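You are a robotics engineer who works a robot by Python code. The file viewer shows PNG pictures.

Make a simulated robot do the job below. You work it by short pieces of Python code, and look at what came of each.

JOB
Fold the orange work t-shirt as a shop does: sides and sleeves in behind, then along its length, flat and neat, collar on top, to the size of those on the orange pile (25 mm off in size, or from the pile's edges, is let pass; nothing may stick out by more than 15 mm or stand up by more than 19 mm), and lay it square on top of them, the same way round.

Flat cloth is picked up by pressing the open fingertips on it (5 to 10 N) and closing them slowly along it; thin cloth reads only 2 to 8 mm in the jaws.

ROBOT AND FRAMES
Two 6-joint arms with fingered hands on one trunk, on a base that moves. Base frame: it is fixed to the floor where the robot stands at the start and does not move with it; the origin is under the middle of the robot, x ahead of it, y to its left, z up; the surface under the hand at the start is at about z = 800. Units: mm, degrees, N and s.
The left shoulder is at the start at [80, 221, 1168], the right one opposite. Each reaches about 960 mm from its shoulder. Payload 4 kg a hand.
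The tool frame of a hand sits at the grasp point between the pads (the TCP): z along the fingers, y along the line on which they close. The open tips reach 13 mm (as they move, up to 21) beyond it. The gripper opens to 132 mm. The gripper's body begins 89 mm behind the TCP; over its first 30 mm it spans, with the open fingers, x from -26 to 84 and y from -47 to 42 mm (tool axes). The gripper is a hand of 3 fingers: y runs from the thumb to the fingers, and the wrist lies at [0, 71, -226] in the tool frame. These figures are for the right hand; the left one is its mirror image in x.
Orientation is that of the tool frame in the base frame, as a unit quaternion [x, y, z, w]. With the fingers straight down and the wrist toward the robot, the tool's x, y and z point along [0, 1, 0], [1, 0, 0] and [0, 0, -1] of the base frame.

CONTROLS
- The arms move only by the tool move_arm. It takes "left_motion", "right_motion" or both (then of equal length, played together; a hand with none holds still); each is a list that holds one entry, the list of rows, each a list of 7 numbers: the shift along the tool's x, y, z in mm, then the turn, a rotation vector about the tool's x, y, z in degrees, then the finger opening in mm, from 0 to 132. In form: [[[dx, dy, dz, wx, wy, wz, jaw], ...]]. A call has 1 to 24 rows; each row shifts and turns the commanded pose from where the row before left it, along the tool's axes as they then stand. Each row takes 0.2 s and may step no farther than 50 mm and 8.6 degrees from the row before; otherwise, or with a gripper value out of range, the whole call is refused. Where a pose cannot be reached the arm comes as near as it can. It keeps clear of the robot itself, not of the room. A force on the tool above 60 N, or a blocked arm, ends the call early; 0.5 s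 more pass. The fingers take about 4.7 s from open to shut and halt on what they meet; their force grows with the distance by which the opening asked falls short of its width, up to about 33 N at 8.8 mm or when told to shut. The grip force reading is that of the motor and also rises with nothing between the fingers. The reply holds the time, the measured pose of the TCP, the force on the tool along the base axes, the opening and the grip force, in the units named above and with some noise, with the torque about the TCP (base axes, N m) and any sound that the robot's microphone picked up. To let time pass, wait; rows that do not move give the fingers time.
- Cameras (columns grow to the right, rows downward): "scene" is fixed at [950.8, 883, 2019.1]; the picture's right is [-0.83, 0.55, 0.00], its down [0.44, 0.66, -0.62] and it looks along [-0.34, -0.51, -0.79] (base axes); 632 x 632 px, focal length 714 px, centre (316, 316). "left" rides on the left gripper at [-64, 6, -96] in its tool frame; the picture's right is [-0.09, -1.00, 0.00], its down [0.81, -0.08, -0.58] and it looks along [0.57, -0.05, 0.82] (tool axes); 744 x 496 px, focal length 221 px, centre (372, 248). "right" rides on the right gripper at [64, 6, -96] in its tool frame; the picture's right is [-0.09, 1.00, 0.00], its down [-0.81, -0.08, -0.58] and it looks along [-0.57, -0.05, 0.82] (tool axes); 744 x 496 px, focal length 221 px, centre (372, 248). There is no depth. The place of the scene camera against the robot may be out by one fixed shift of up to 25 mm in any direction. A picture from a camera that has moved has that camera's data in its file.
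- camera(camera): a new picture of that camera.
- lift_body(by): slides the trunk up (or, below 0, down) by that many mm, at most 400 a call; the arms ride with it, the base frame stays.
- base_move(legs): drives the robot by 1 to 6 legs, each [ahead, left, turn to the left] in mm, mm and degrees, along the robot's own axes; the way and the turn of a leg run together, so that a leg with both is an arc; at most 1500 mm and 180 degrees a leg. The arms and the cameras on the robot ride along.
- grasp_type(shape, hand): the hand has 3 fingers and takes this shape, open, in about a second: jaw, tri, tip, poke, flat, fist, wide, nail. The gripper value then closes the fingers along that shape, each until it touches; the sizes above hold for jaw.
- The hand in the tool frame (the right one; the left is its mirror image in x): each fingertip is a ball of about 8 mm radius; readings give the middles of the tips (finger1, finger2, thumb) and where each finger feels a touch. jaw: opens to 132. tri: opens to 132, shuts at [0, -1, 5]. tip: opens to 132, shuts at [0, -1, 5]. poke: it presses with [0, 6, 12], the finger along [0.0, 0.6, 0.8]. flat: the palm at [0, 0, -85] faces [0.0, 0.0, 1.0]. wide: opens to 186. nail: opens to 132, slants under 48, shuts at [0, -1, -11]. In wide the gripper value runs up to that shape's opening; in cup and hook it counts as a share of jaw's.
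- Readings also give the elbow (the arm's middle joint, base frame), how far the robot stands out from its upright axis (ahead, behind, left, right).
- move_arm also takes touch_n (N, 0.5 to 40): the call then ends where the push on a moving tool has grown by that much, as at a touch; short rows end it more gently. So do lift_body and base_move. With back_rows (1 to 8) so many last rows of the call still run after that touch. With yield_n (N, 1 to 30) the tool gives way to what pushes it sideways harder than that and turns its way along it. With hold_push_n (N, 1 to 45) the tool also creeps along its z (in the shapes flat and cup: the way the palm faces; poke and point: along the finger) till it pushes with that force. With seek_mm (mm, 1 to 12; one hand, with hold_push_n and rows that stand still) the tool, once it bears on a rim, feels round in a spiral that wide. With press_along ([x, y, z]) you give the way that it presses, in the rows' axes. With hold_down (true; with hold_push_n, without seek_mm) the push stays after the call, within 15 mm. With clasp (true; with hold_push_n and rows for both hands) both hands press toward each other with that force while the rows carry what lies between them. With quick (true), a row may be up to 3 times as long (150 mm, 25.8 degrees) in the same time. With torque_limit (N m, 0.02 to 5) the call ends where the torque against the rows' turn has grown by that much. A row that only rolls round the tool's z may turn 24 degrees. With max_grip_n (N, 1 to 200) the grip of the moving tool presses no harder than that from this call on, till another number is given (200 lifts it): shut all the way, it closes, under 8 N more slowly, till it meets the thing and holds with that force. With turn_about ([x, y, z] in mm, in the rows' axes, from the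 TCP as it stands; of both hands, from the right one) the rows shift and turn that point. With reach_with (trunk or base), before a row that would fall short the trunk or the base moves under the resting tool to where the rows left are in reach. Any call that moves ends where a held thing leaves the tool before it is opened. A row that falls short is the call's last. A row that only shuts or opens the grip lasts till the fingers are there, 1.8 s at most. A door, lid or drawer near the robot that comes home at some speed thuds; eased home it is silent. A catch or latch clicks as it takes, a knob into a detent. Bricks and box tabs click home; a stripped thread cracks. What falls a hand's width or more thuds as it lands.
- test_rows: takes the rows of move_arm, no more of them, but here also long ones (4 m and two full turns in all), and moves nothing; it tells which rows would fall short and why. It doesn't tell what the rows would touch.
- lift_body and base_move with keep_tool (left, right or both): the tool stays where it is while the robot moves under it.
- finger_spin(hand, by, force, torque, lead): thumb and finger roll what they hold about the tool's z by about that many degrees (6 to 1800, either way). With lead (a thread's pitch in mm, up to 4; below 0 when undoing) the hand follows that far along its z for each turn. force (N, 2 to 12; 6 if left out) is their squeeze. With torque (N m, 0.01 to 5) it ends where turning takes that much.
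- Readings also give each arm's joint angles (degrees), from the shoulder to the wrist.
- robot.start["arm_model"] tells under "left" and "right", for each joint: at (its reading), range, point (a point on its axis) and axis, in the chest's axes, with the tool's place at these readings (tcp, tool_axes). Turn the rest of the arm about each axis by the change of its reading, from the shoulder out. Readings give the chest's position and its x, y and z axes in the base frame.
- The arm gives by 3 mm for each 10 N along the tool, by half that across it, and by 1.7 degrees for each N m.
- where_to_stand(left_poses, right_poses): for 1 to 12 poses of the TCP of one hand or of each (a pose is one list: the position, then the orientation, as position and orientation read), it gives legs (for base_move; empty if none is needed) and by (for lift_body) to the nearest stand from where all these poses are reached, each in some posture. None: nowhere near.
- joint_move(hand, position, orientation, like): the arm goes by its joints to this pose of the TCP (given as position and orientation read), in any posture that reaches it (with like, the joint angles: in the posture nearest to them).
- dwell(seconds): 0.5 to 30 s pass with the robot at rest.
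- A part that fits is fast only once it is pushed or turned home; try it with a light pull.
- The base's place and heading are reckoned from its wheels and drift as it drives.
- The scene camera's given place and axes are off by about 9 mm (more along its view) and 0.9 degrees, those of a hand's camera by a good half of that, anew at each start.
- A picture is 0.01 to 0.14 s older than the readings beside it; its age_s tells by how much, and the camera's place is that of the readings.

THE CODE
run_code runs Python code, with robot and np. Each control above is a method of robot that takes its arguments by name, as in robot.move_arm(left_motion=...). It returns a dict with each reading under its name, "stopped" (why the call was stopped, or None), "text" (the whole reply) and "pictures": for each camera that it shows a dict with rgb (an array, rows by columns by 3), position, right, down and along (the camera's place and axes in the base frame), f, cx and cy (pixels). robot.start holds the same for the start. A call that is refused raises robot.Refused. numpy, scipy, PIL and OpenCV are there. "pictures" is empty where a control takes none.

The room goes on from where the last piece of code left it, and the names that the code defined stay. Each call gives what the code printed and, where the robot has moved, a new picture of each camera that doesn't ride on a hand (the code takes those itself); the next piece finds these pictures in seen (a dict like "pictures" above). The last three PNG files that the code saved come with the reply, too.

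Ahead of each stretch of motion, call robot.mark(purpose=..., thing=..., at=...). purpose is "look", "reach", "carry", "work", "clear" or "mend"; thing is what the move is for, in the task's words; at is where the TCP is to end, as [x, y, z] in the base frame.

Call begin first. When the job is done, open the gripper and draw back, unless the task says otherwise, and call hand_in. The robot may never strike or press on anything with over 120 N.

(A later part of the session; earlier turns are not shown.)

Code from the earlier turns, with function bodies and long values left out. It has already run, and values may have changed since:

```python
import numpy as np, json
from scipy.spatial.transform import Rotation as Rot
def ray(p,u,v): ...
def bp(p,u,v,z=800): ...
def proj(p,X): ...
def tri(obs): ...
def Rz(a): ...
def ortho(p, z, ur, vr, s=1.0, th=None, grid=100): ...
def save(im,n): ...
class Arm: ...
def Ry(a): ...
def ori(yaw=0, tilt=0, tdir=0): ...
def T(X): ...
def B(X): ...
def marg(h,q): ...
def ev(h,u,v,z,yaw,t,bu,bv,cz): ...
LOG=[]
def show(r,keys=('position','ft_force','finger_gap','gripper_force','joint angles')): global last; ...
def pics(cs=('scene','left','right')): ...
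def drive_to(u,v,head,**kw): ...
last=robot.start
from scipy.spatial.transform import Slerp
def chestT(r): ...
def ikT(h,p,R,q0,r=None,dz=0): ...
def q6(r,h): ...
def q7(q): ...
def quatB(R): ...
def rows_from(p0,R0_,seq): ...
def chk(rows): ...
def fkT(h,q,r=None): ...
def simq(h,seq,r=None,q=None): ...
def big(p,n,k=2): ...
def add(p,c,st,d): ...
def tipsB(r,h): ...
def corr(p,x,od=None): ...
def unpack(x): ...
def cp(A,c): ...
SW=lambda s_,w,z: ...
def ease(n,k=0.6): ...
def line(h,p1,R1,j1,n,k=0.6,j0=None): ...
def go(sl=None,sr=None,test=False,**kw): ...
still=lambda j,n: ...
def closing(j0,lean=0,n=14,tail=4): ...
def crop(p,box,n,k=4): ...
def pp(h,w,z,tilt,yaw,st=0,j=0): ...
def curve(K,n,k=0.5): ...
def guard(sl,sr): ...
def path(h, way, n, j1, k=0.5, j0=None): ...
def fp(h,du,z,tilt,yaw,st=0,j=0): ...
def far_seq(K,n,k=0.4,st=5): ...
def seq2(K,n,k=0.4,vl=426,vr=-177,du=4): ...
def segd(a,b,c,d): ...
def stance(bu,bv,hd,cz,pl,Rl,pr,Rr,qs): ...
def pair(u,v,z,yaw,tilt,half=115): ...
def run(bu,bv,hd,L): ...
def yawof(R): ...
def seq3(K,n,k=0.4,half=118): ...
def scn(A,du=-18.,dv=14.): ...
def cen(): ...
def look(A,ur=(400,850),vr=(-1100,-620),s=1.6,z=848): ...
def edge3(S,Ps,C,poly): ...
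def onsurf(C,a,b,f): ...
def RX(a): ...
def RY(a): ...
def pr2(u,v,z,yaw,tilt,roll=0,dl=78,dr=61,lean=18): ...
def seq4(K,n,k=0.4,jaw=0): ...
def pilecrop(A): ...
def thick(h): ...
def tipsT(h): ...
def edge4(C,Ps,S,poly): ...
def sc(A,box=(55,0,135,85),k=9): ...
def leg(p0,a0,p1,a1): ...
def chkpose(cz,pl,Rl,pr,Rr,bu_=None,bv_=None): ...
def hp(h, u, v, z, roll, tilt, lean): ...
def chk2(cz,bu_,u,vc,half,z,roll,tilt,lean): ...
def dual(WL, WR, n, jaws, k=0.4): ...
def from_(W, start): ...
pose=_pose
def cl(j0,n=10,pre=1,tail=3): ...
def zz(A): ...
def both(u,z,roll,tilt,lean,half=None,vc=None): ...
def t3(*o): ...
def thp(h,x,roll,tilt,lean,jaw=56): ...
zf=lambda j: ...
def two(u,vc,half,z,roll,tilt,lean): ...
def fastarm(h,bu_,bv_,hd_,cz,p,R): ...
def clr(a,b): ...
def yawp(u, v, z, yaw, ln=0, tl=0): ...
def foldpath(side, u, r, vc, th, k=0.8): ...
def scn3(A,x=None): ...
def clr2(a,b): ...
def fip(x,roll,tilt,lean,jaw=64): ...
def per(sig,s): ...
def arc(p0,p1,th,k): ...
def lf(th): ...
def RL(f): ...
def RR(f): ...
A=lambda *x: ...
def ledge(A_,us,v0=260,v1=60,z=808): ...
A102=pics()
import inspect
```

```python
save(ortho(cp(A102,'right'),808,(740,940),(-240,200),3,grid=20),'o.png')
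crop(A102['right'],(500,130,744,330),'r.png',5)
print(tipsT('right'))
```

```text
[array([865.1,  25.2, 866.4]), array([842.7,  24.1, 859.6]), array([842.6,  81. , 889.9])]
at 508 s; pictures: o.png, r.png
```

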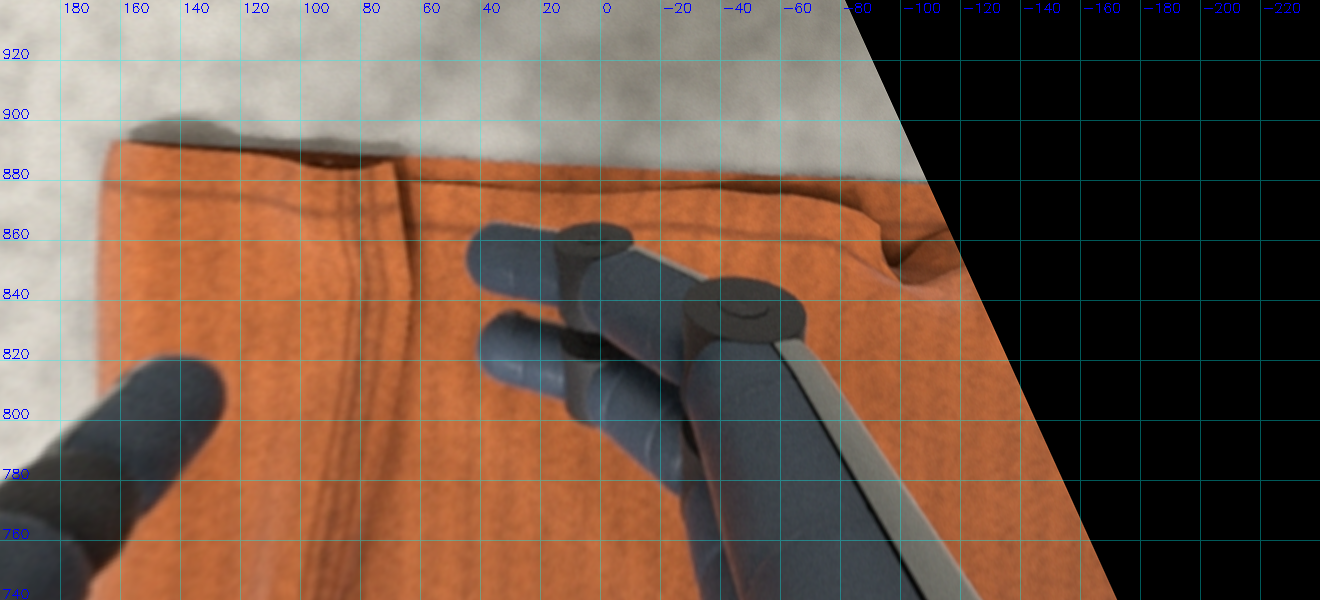

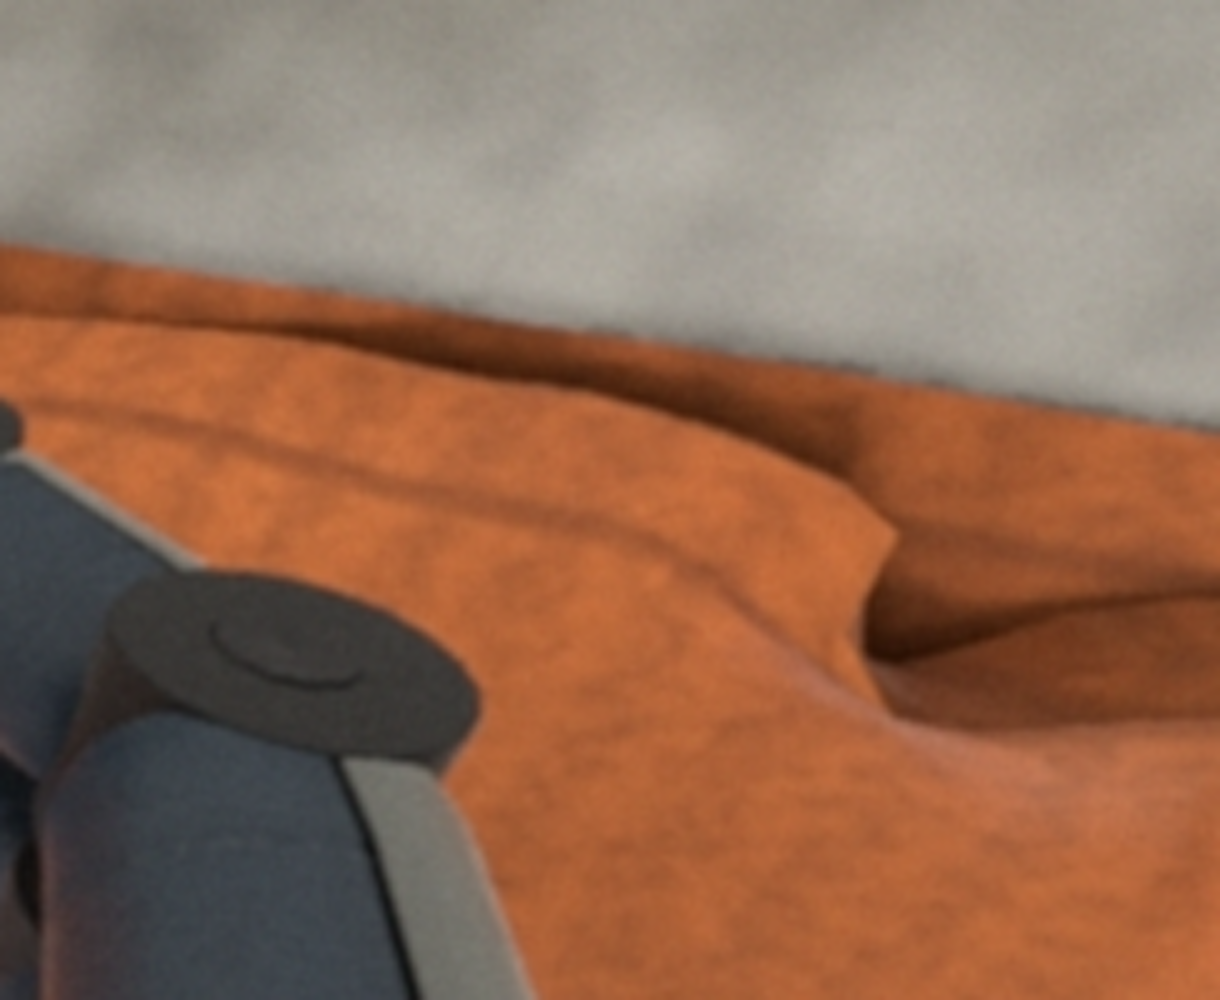

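```python
seenj={}
for o,r in LOG:
    for h in('left',):
        if h+'_finger_gap' in r:
            seenj[round(r[h+'_finger_gap']/3)*3]=(r[h+'_finger_gap'],r[h+'_fingertips'])
for k in sorted(seenj): print(seenj[k])
print(last['text'])
```

```text
(1.1, [[-11.3, 5.6, 5.7], [11.3, 7.9, 2.7], [-0.3, -5.7, 2.6]])
(1.6, [[-12.7, 6.2, 4.8], [11.7, 7.9, 2.7], [0.6, -6.4, 2.4]])
(6.7, [[-11.9, 6.1, 3.2], [12.3, 3.9, 2.2], [0.0, -3.1, -0.8]])
(12.5, [[-12.1, 7.3, 2.4], [11.9, 9.1, 2.0], [-0.5, -4.7, -1.1]])
(14.7, [[-12.3, 10.5, 3.7], [11.3, 10.0, 2.8], [-0.1, -7.1, -0.8]])
(27.2, [[-12.4, 21.3, 4.9], [12.3, 21.2, 5.6], [0.7, -22.4, 4.7]])
(29.3, [[-11.7, 22.2, 5.3], [12.3, 21.9, 4.8], [-0.9, -23.3, 4.5]])
(33.0, [[-12.4, 24.8, 5.0], [11.6, 22.3, 4.0], [-0.2, -25.6, 3.7]])
(40.3, [[-12.4, 29.5, 5.2], [10.9, 27.5, 5.1], [-0.2, -28.1, 4.3]])
(42.6, [[-12.2, 29.6, 4.9], [11.7, 29.7, 5.4], [0.3, -30.9, 3.7]])
(46.1, [[-11.8, 31.0, 4.3], [12.1, 31.2, 5.1], [-0.7, -31.7, 3.9]])
(49.4, [[-11.4, 31.3, 4.6], [12.1, 32.2, 4.7], [-0.2, -33.9, 4.2]])
(50.2, [[-11.9, 32.7, 5.7], [12.3, 33.1, 5.0], [0.2, -33.0, 4.6]])
(53.1, [[-12.0, 34.9, 5.5], [11.5, 35.3, 5.2], [0.6, -36.0, 3.3]])
(55.7, [[-12.0, 34.7, 4.5], [11.6, 35.9, 5.5], [0.3, -37.0, 4.0]])
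(59.5, [[-12.2, 38.2, 5.8], [12.1, 39.4, 4.9], [0.5, -38.8, 4.3]])
(64.3, [[-12.2, 39.9, 5.0], [11.9, 40.2, 4.8], [0.4, -40.4, 4.0]])
(65.0, [[-12.2, 39.9, 5.0], [12.1, 40.9, 4.3], [0.3, -42.5, 3.9]])
(131.8, [[-11.6, 74.8, 5.3], [11.6, 74.4, 4.4], [0.3, -75.0, 4.3]])
time: 508.1
left_position: [354.8, -78.8, 880.2]
left_orientation: [0.12, 0.983, 0.064, 0.123]
left_ft_force: [0.1, 0.3, -1.7]
left_wrist_torque: [-0.01, -0.01, 0.03]
left_finger_gap: 46.1
left_gripper_force: 0.0
left_shape: jaw
left_fingertips: [[-11.8, 31.0, 4.3], [12.1, 31.2, 5.1], [-0.7, -31.7, 3.9]]
left_joint angles: [-61.7, -15.7, 0.0, 115.8, 19.2, -72.8, 119.3]
left_elbow: [86.0, 228.0, 1086.0]
right_position: [799.3, -285.3, 880.5]
right_orientation: [0.956, -0.136, 0.183, -0.185]
right_ft_force: [0.6, -0.5, -0.8]
right_wrist_torque: [0.14, 0.02, 0.13]
right_finger_gap: 44.6
right_gripper_force: 0.0
right_shape: jaw
right_fingertips: [[11.6, 30.8, 6.0], [-11.8, 30.7, 5.8], [-0.1, -32.7, 4.4]]
right_joint angles: [31.7, 19.5, 0.0, 65.5, 66.7, -80.0, 69.7]
right_elbow: [376.0, -305.0, 1116.0]
left joints allow a turn about the tool's z of: [60.0, -40.0]
right joints allow a turn about the tool's z of: [80.0, -260.0]
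trunk travel left (down, up): [-710.0, 130.0]
robot x, y, heading: [96.5, -51.6, 12.4]
stands out: [660.0, 290.0, 350.0, 550.0]
chest position: [100.4, -54.5, 1456.9]
chest axes: [[0.9764, 0.2158, -0.0015], [-0.2158, 0.9764, 0.0008], [0.0016, -0.0004, 1.0]]
at 508 s; pictures: none, as the robot has not moved
```

```python
def spread(F,yaw,jaw,zth,tl=0):
    # fingers' middle at F, thumb tip at height zth
    sep=jaw+17.;a=np.degrees(np.arcsin((zth-F[2])/sep))
    R=ori(0,tl,0)@ori(0,0,0).T@ori(0,-a,yaw)@ori(0,0,0).T@ori(yaw,0,0)
    return np.array(F,float)-R@np.array([0,jaw/2+8.5,4.8]),R
F0=A(356,114,817)
for j in(14,60,120):
    p,R=spread(F0,110,j,819);print(j,p.round(1),(p+R@A(0,-j/2-8.5,4.2)).round(1),(p+R@A(12,j/2+8.5,4.8)).round(1),fastarm('left',109,-10,35.4,1457,p,R)[0])
for u in(805,900):
    p,R=thp('right',(u,-125,816),55,35,0,54);print(p.round(),[(p+R@A(x,35.5,5)).round() for x in(12,-12)],fastarm('right',109,-10,35.4,1457,p,R)[0])
```

```text
14 [361.2  99.8 822.8] [366.6  85.  819.6] [344.7 109.9 817. ] 44.22548585995611
60 [369.1  78.  822.8] [382.3  41.7 819.6] [344.7 109.9 817. ] 46.07761541508927
120 [379.4  49.7 822.8] [402.8 -14.7 819.6] [344.7 109.9 817. ] 48.33107170967081
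[ 819. -154.  831.] [array([ 846., -177.,  844.]), array([ 830., -190.,  833.])] 31.364573508795118
[ 914. -154.  831.] [array([ 941., -177.,  844.]), array([ 925., -190.,  833.])] 22.453812703565234
at 508 s; pictures: none, as the robot has not moved
```

```python
pl,Rl=spread(F0,110,14,819.5);pr,Rr=thp('right',(805,-125,816.5),55,35,0,54)
WL=[(pl+A(0,0,35),Rl),(pl,Rl)];WR=[(pr+A(-5,10,32),Rr),(pr,Rr)]
sl,sr=dual(WL,WR,12,{'left':[46,14,14],'right':[45,54,54]},0.6)
sl+= [sl[-1]]*2; sr+=[sr[-1]]*2
robot.mark(purpose='reach',thing='rolled sleeve and turned-up hem of the t-shirt',at=[float(x) for x in B(pl)])
if guard(sl,sr): go(sl,sr)
print(tipsT('left'),tipsT('right'))
A103=pics();big(A103['left'],'l.png');big(A103['right'],'r.png')
```

```text
t 511.2 stopped None base [96.5, -51.6, 12.4] chest [100.1, -54.6, 1456.9]
  left T [361.1 100.1 823. ] F [-0.7  1.  -0.2] gap 13.1 gf 0.1 q [-42.2, -14.6, 0.0, 104.1, 41.1, -71.3, 109.3]
  right T [ 820.1 -154.   831.3] F [1.7 0.2 0.3] gap 52.2 gf 0.0 q [44.4, 6.7, 0.0, 81.5, 32.9, -84.9, 34.8]
[array([368.2, 116.9, 817.4]), array([344.5, 108.8, 816.9]), array([366.5,  84.4, 820.6])] [array([ 846.8, -175.5,  842.9]), array([ 830.1, -188.5,  832.3]), array([ 806.8, -125. ,  816.8])]
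at 512 s; pictures: scene, l.png, r.png
```

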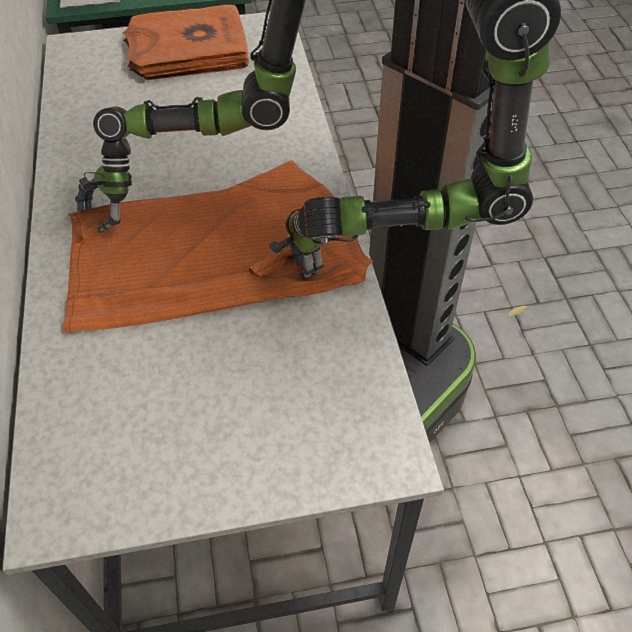

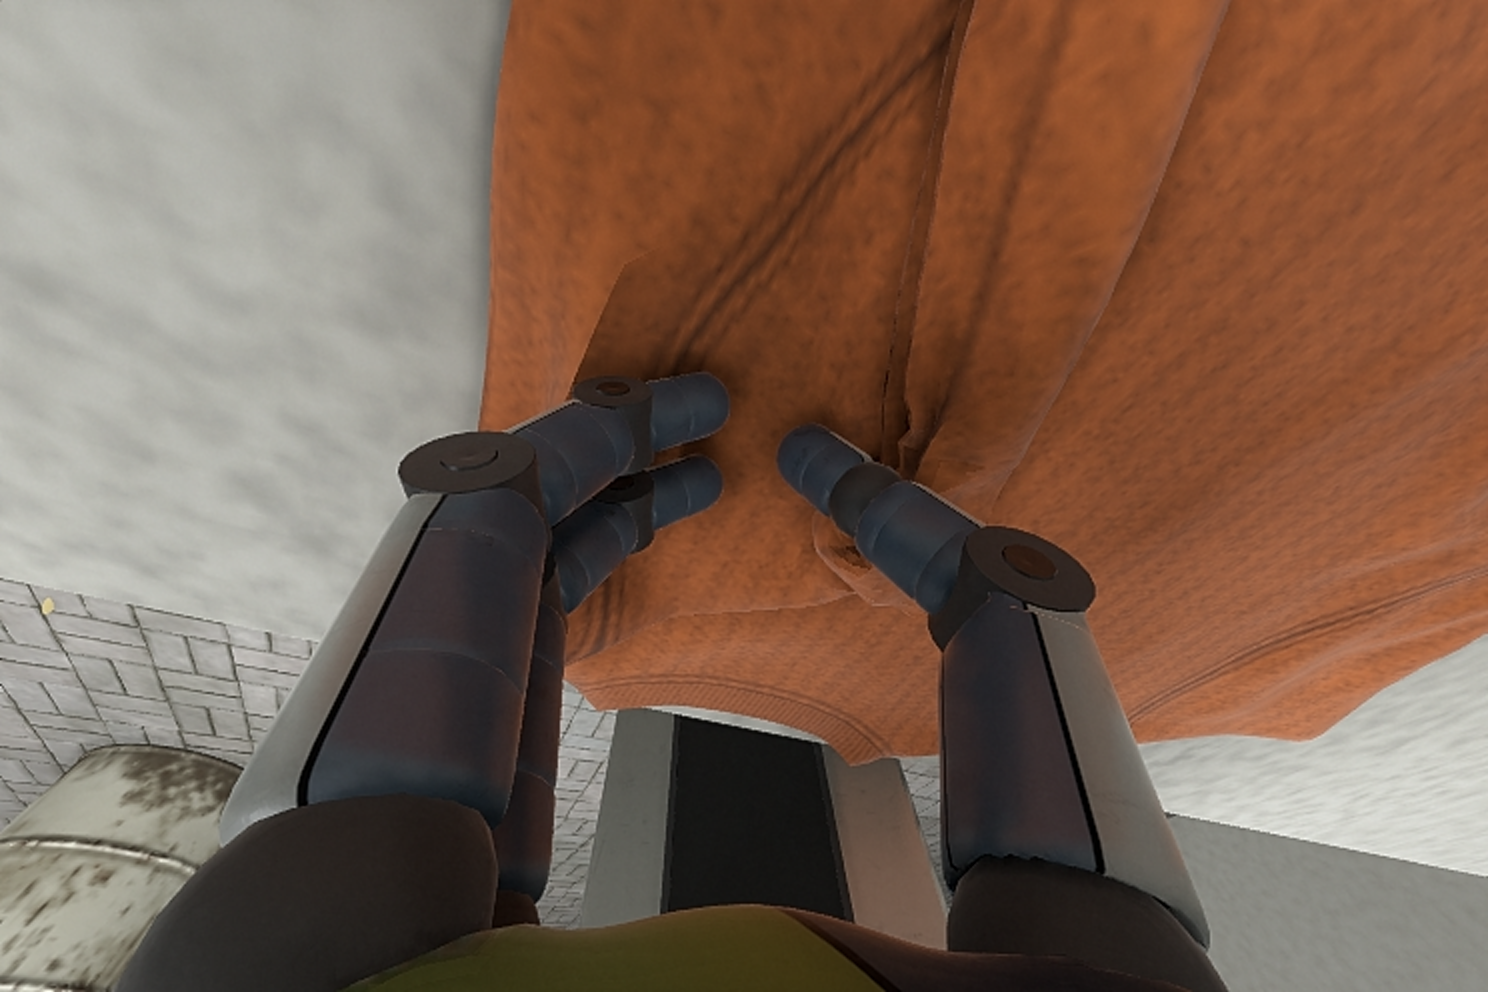

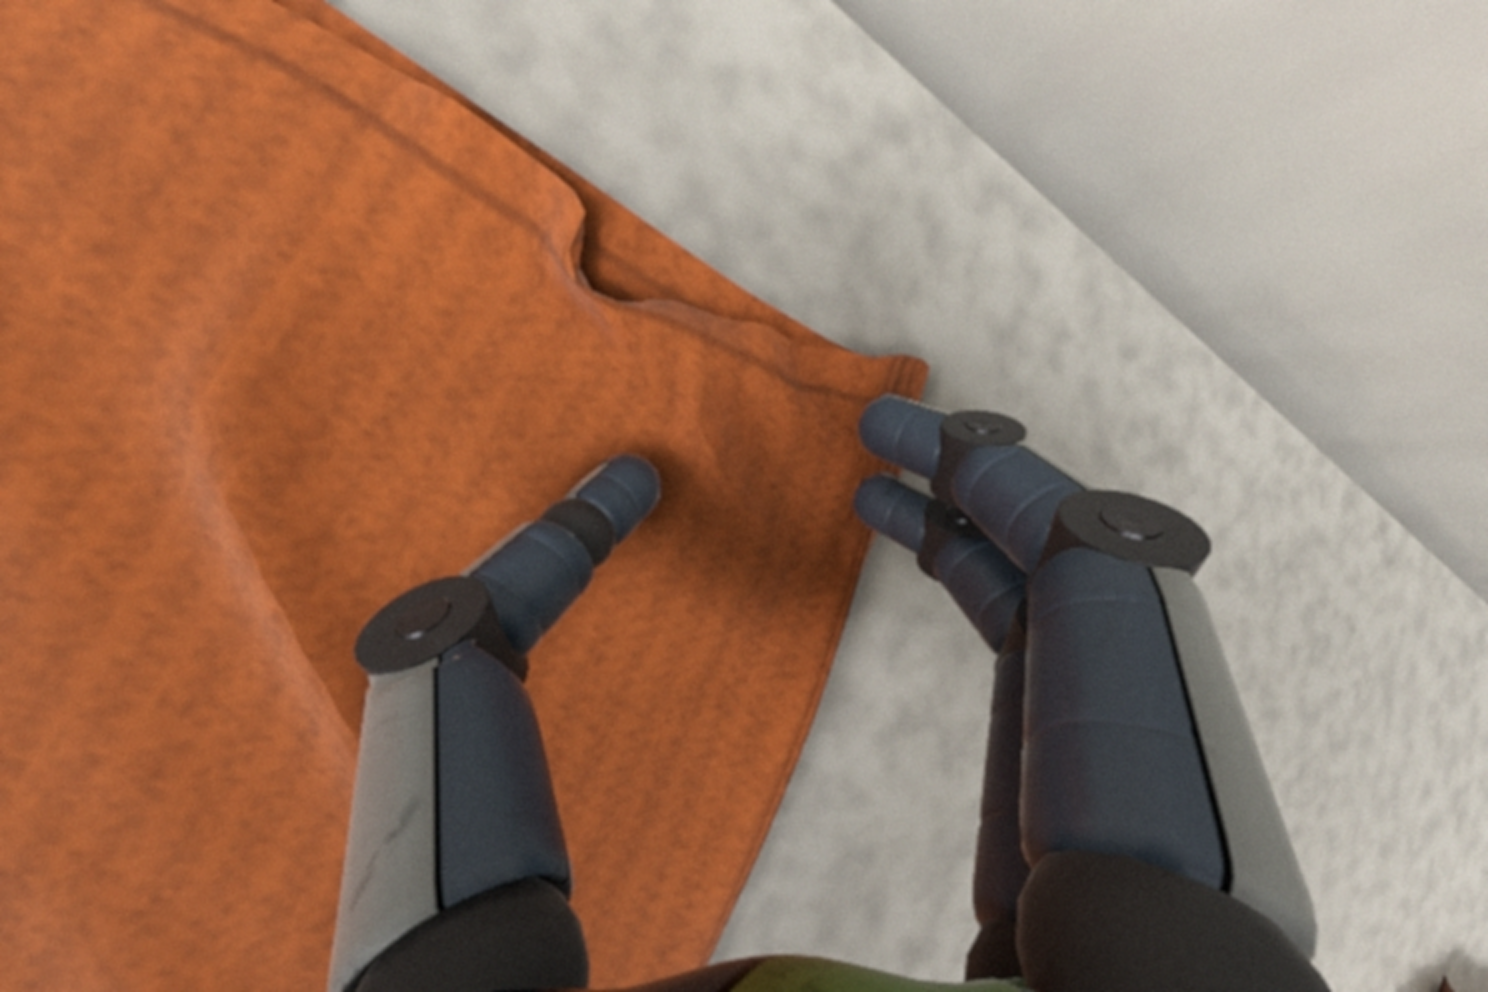

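```python
save(ortho(cp(A103,'right'),810,(760,920),(-240,-20),4,grid=20),'o.png')
print(last['text'][:900])
crop(A103['left'],(380,120,560,330),'l.png',5)
```

```text
time: 511.2
left_position: [371.5, -49.0, 823.0]
left_orientation: [0.027, 0.999, -0.036, -0.001]
left_ft_force: [-0.2, 1.2, -0.2]
left_mean force: [-0.12, 1.09, -0.72]
left_wrist_torque: [-0.14, 0.01, 0.05]
left_finger_gap: 13.1
left_gripper_force: 0.1
left_shape: jaw
left_fingertips: [[-12.4, 13.8, 4.6], [12.6, 14.3, 5.1], [0.3, -16.3, 3.6]]
left_joint angles: [-42.2, -14.6, 0.0, 104.1, 41.1, -71.3, 109.3]
left_elbow: [78.0, 208.0, 1085.0]
right_position: [694.7, -462.2, 831.3]
right_orientation: [0.949, 0.092, 0.262, 0.148]
right_ft_force: [1.6, -0.5, 0.3]
right_mean force: [1.86, -0.45, -0.19]
right_wrist_torque: [0.07, 0.23, 0.03]
right_finger_gap: 52.2
right_gripper_force: 0.0
right_shape: jaw
right_fingertips: [[11.5, 33.8, 6.0], [-12.1, 33.4, 5.2], [0.5, -34.8, 4.0]]
right_joint angles: [44.4, 6.7, 0.0, 81.5, 32.9, -84.9, 34.8]
right_elbow: [293.0, -295.0, 1089.0]
left joints all
at 512 s; pictures: o.png, l.png
```

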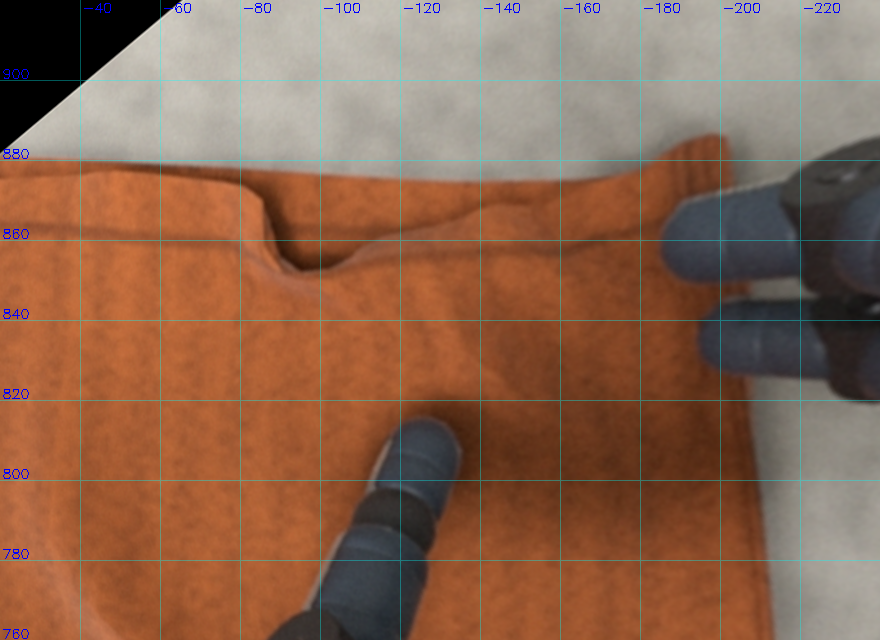

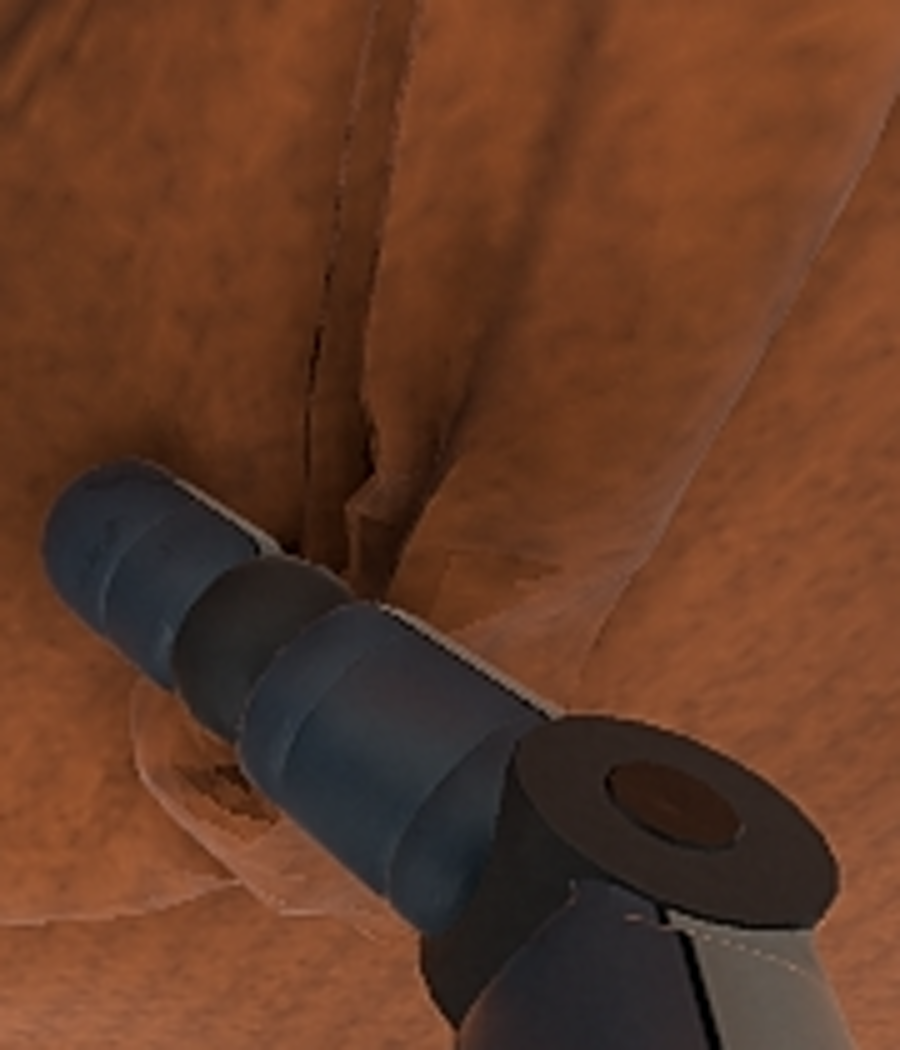

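```python
F1=A(356,114,815.5)
js=np.linspace(14,116,21)[1:]
sl=[(*spread(F1,110,j,818.5),float(j)) for j in js];sl+=[sl[-1]]*2
WR=[thp('right',x,55,35,0,53) for x in((835,-106,815.7),(865,-98,815.5),(893,-96,815.5),(900,-100,850))]
_,sr=dual(None,WR,22,54,0.3)
robot.mark(purpose='work',thing='rolled sleeve and turned-up hem of the t-shirt',at=[float(x) for x in B(sl[-1][0])])
if guard(sl,sr): go(sl,sr)
print(tipsT('left'),tipsT('right'))
A104=pics();big(A104['left'],'l.png');big(A104['right'],'r.png')
save(ortho(scn3(A104),808,(150,980),(-380,300),1.3,grid=50),'o.png')
```

```text
t 516.6 stopped None base [96.5, -51.6, 12.4] chest [100.8, -55.0, 1456.9]
  left T [378.7  50.8 821.6] F [-0.7  0.7 -0.6] gap 117.8 gf 0.1 q [-52.4, -9.8, 0.0, 100.2, 35.2, -66.9, 119.6]
  right T [ 913.8 -129.2  863.9] F [ 1.1  0.4 -0.8] gap 52.2 gf 0.0 q [40.1, 21.2, 0.0, 67.2, 32.6, -82.6, 38.6]
[array([366.8, 116.2, 815. ]), array([344.6, 108. , 814.5]), array([402.4, -13.3, 818.6])] [array([ 940.5, -150.7,  875.5]), array([ 923.8, -163.7,  864.9]), array([899.4, -99.8, 849.2])]
at 517 s; pictures: scene, l.png, r.png, o.png
```

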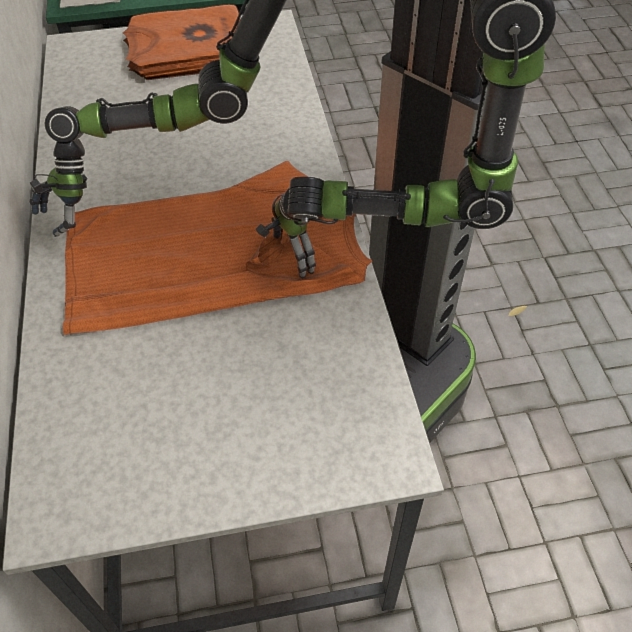

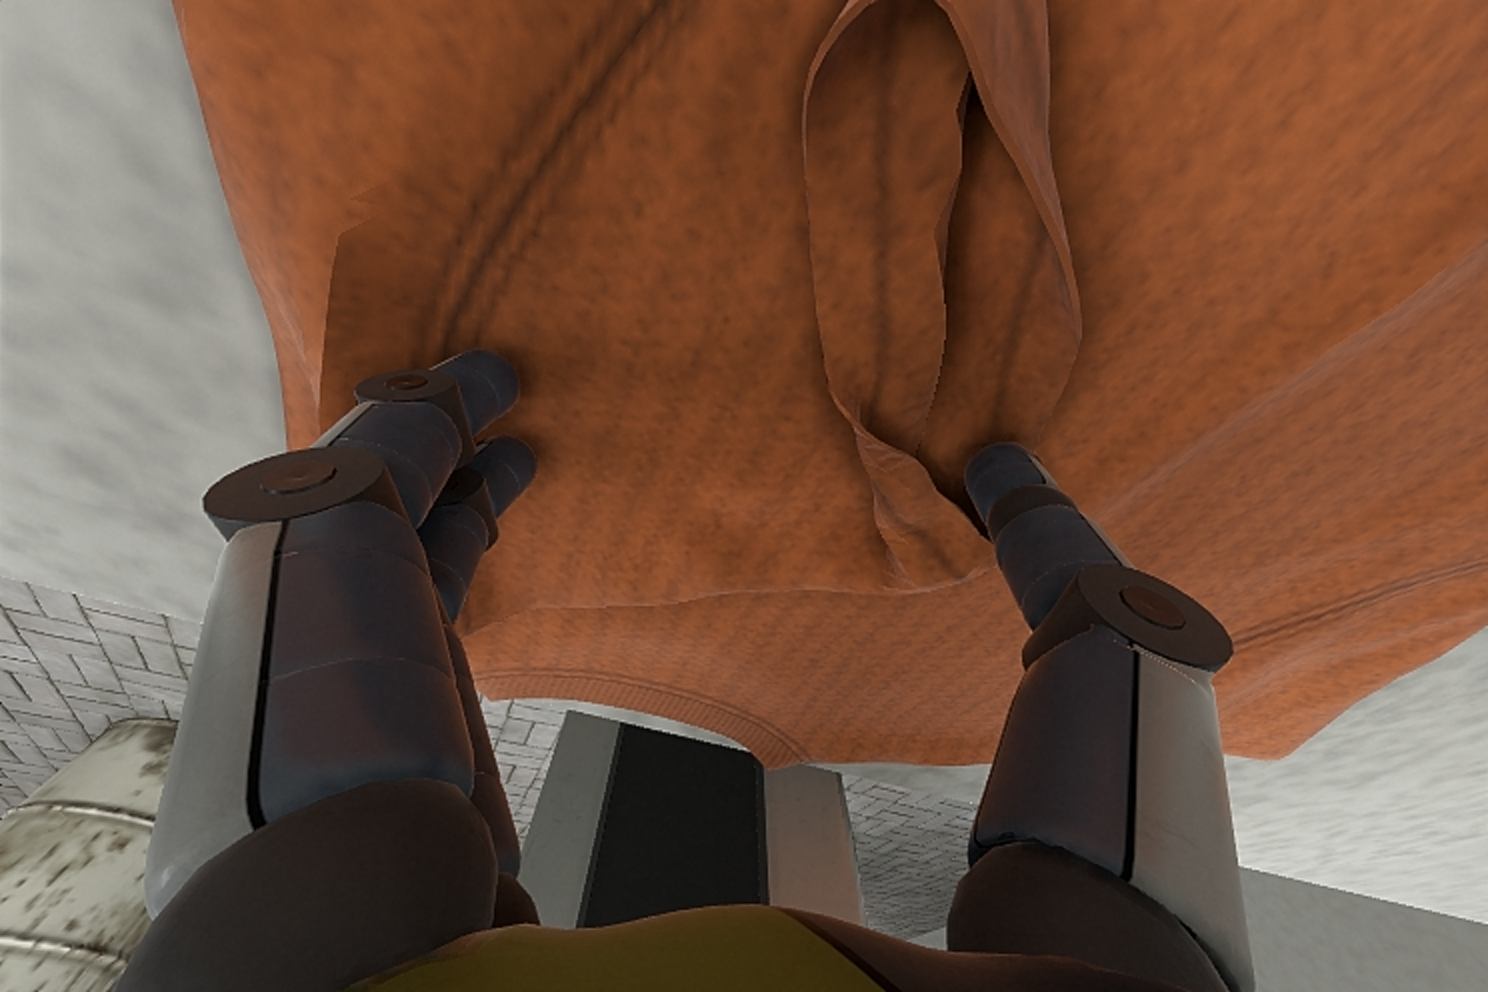

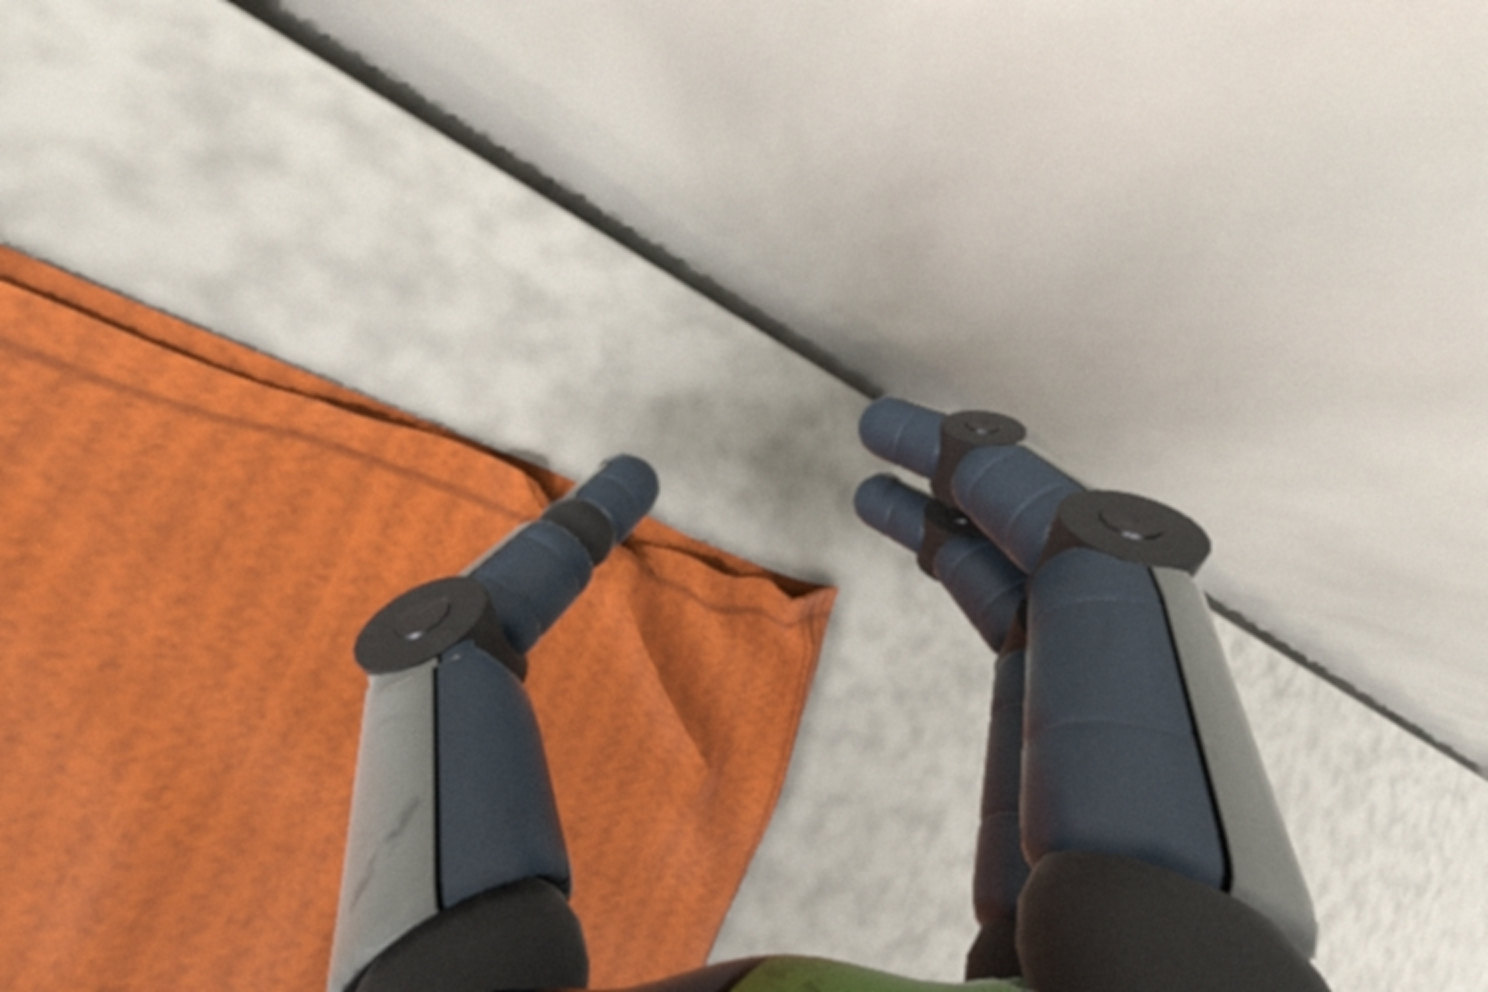

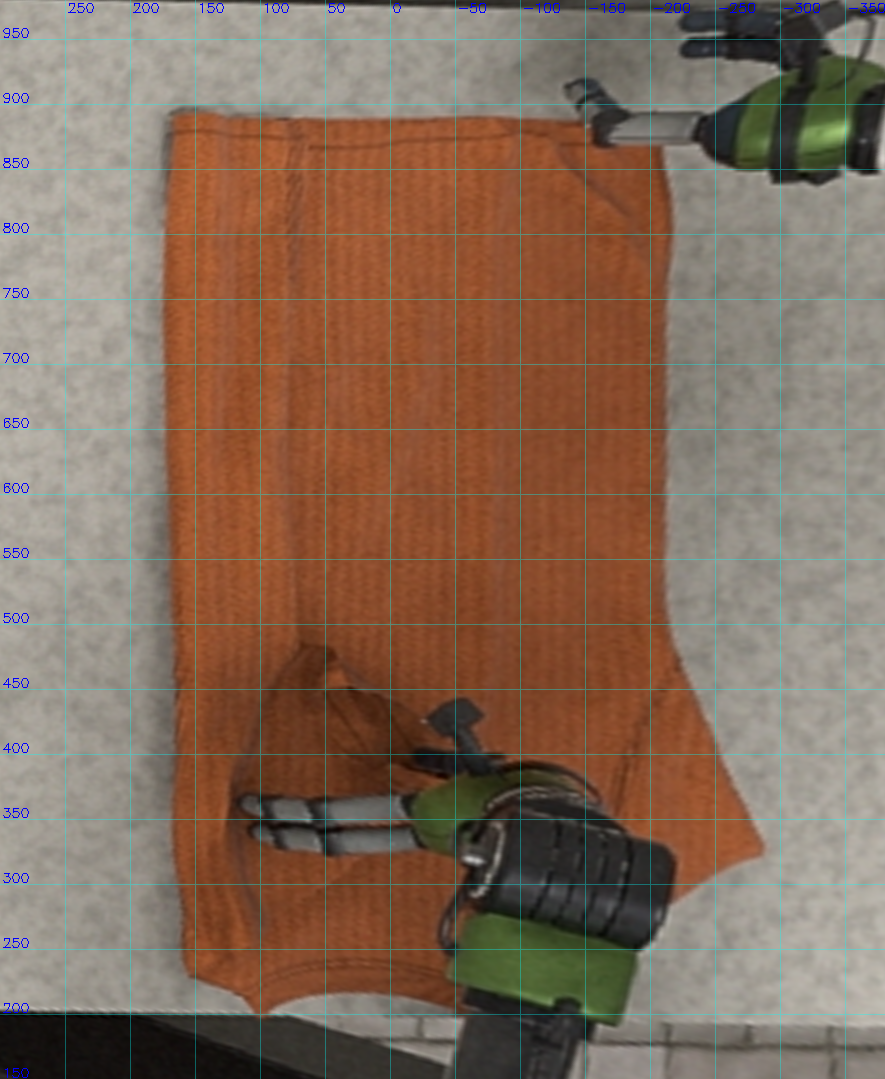

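```python
save(ortho(cp(A104,'left'),815,(280,520),(-80,200),4,grid=20),'o.png')
save(ortho(scn3(A104),815,(280,520),(-80,200),4,grid=0),'o2.png')
crop(A104['left'],(380,0,580,320),'l.png',4)
```

```text
at 517 s; pictures: o.png, o2.png, l.png
```

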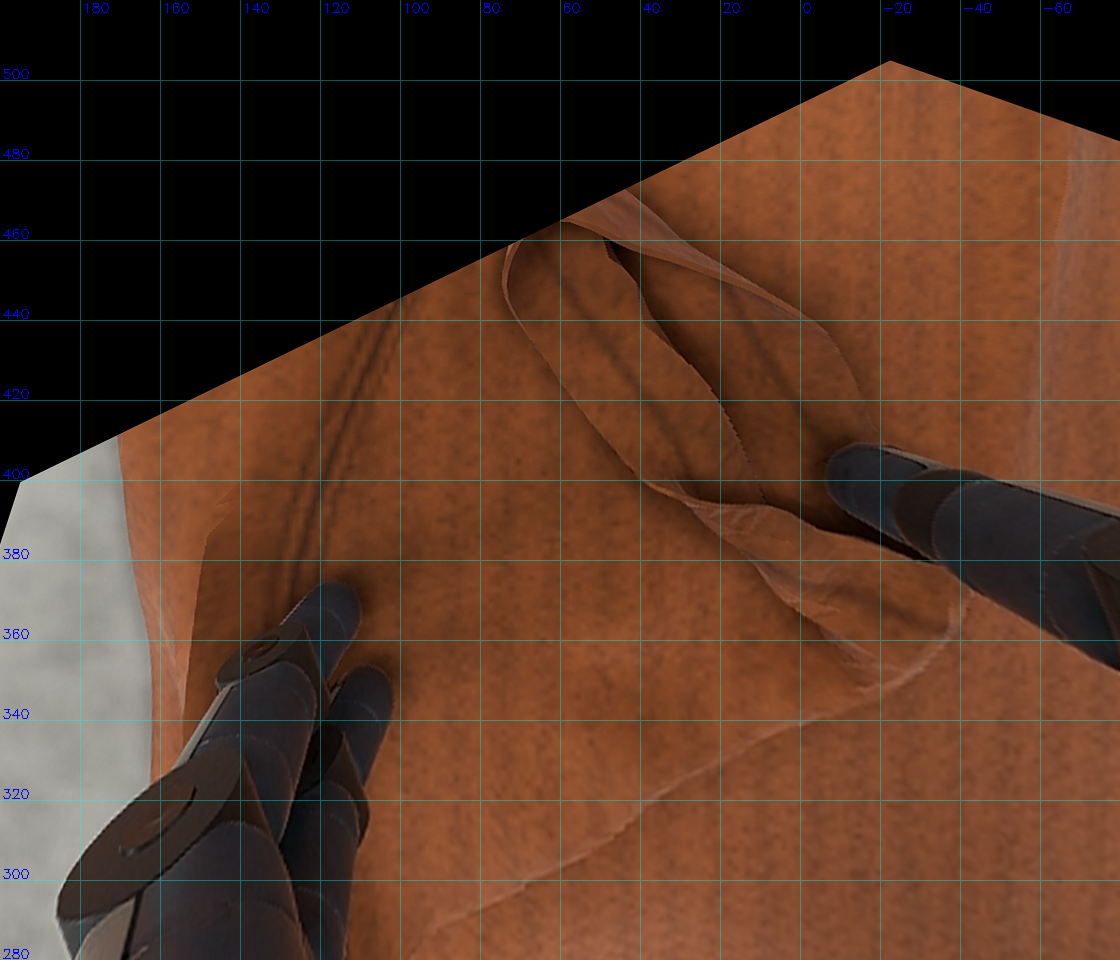

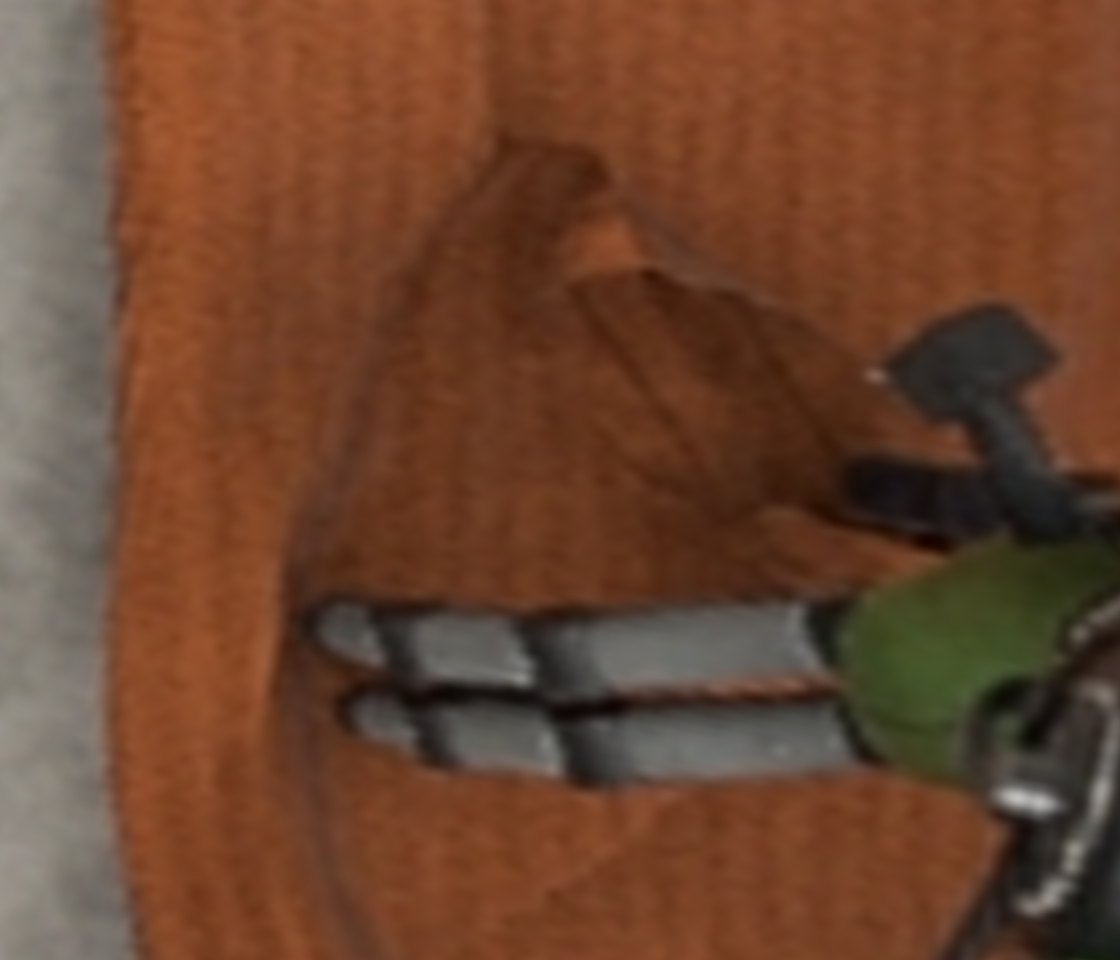

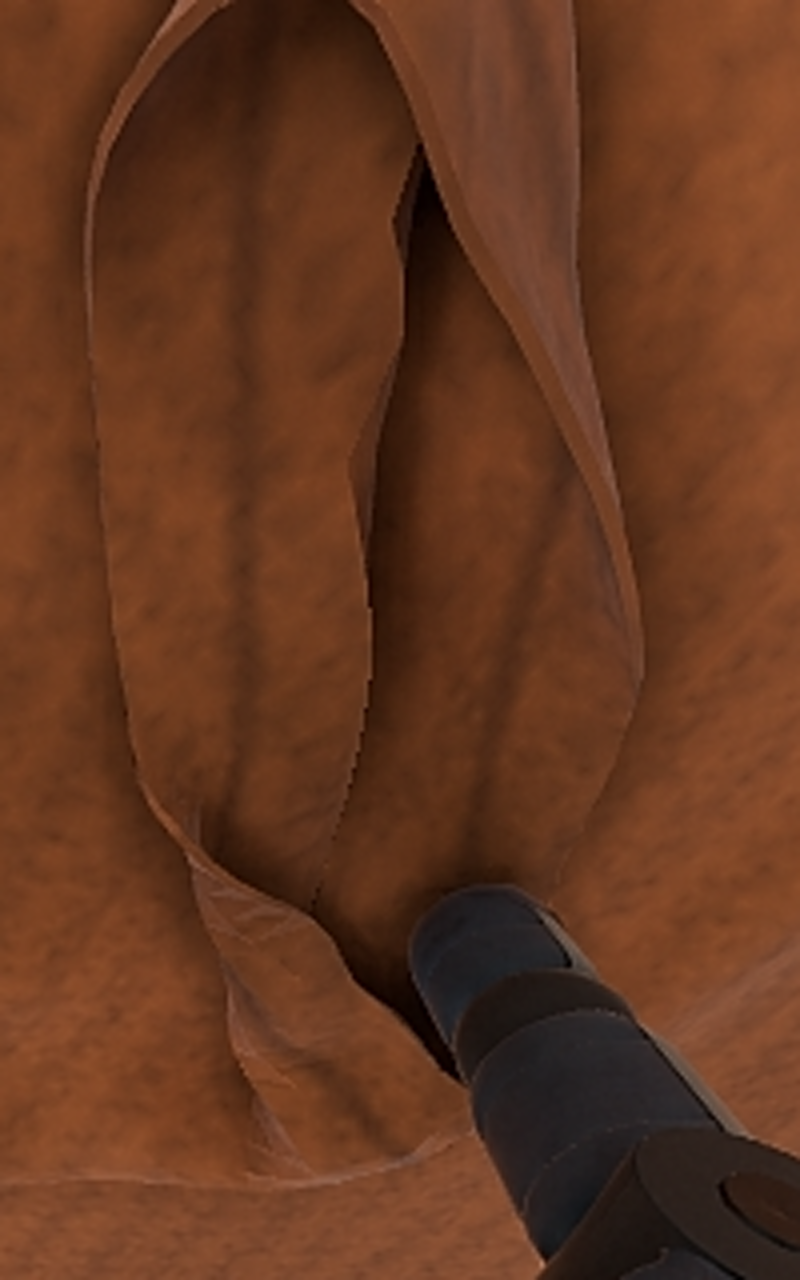

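```python
F2=A(420,121,815.5);YW2=114
p0,R0l=pose(last,'left')
pa,Ra=spread(F2,YW2,14,818.5)
WL=[(p0+A(0,-3,22),R0l),(A(405,70,858),Ra),(pa+A(0,0,24),Ra),(pa,Ra)]
prr,Rrr=hp('right',850,-190,900,66,26,0)
p0r,R0r=pose(last,'right');g=Slerp([0,1],Rot.from_matrix([R0r,Rrr]))
WR=[(p0r+(prr-p0r)*f,g(f).as_matrix()) for f in(.25,.5,.75,1)]
sl,sr=dual(WL,WR,21,{'left':[116,110,50,14,14],'right':[54]*5},0.3)
js=np.r_[116,116,np.linspace(116,14,19)[1:],14]
sl=[(p,R,float(j)) for (p,R,_),j in zip(sl,js)]
# keep the hand up until the thumb has come in
for p,R,j in sl: print(p.round(),round(j),(p+R@A(0,-j/2-8.5,4.2)).round(),(p+R@A(0,j/2+8.5,4.2)).round())
```

```text
[379.  49. 827.] 116 [401. -13. 824.] [356. 112. 821.]
[379.  48. 832.] 116 [401. -14. 830.] [356. 111. 826.]
[379.  48. 837.] 110 [400. -12. 835.] [357. 108. 831.]
[379.  48. 842.] 105 [400.  -9. 839.] [358. 105. 836.]
[379.  48. 846.] 99 [399.  -6. 843.] [359. 102. 839.]
[382.  50. 849.] 93 [402.  -1. 847.] [362. 102. 842.]
[387.  54. 852.] 88 [407.   5. 851.] [368. 102. 845.]
[394.  59. 855.] 82 [413.  13. 855.] [375. 105. 848.]
[400.  65. 857.] 76 [419.  22. 857.] [382. 107. 849.]
[405.  70. 858.] 71 [423.  30. 858.] [388. 110. 850.]
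[409.  76. 858.] 65 [426.  39. 857.] [393. 113. 849.]
[414.  84. 856.] 59 [430.  49. 856.] [399. 118. 849.]
[418.  91. 855.] 54 [433.  59. 854.] [404. 123. 847.]
[422.  99. 853.] 48 [435.  69. 851.] [409. 128. 845.]
[424. 104. 850.] 42 [437.  77. 849.] [413. 131. 843.]
[426. 107. 847.] 37 [437.  82. 846.] [415. 131. 840.]
[426. 107. 844.] 31 [436.  85. 842.] [417. 129. 838.]
[426. 107. 839.] 25 [435.  88. 837.] [418. 126. 833.]
[426. 107. 834.] 20 [434.  90. 831.] [419. 124. 828.]
[426. 107. 828.] 14 [433.  93. 825.] [420. 121. 822.]
[426. 107. 822.] 14 [433.  93. 819.] [420. 121. 816.]
at 517 s; pictures: none, as the robot has not moved
```

```python
robot.mark(purpose='work',thing='cuff of the left sleeve',at=[float(x) for x in B(spread(F2,YW2,112,818.5)[0])])
if guard(sl,sr):
    go(sl,sr)
    A105=pics(('left',));big(A105['left'],'l0.png')
    js=np.linspace(14,112,20)[1:]
    sl=[(*spread(F2,YW2,j,818),float(j)) for j in js];sl+=[sl[-1]]*2
    if guard(sl,None): go(sl,None)
print(tipsT('left'))
A106=pics();big(A106['left'],'l.png')
save(ortho(scn3(A106),808,(150,980),(-380,300),1.3,grid=50),'o.png')
```

```text
t 521.3 stopped None base [96.5, -51.6, 12.4] chest [100.7, -55.2, 1456.9]
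  left T [426.5 107.4 822.2] F [-0.5  0.8 -0.3] gap 12.6 gf 0.0 q [-39.4, -6.1, 0.0, 95.9, 42.1, -70.2, 110.1]
  right T [ 849.9 -190.5  900.1] F [ 1.9  0.5 -0.3] gap 52.2 gf 0.0 q [48.5, 15.7, 0.0, 82.4, 36.9, -98.0, 50.7]
t 525.9 stopped None base [96.5, -51.6, 12.4] chest [100.9, -55.4, 1456.9]
  left T [445.5  62.1 820.9] F [-0.3  0.6 -0.7] gap 113.8 gf 0.1 q [-48.4, -1.1, 0.0, 91.4, 34.9, -66.8, 119.5]
  right T [ 850.  -190.4  900. ] F [ 1.5  0.4 -0.3] gap 52.2 gf 0.1 q [48.5, 15.7, 0.0, 82.5, 36.9, -98.0, 50.7]
[array([430.3, 124.6, 812.6]), array([409.2, 114.7, 814.2]), array([472.4,   2.9, 817.3])]
at 526 s; pictures: scene, l0.png, l.png, o.png
```

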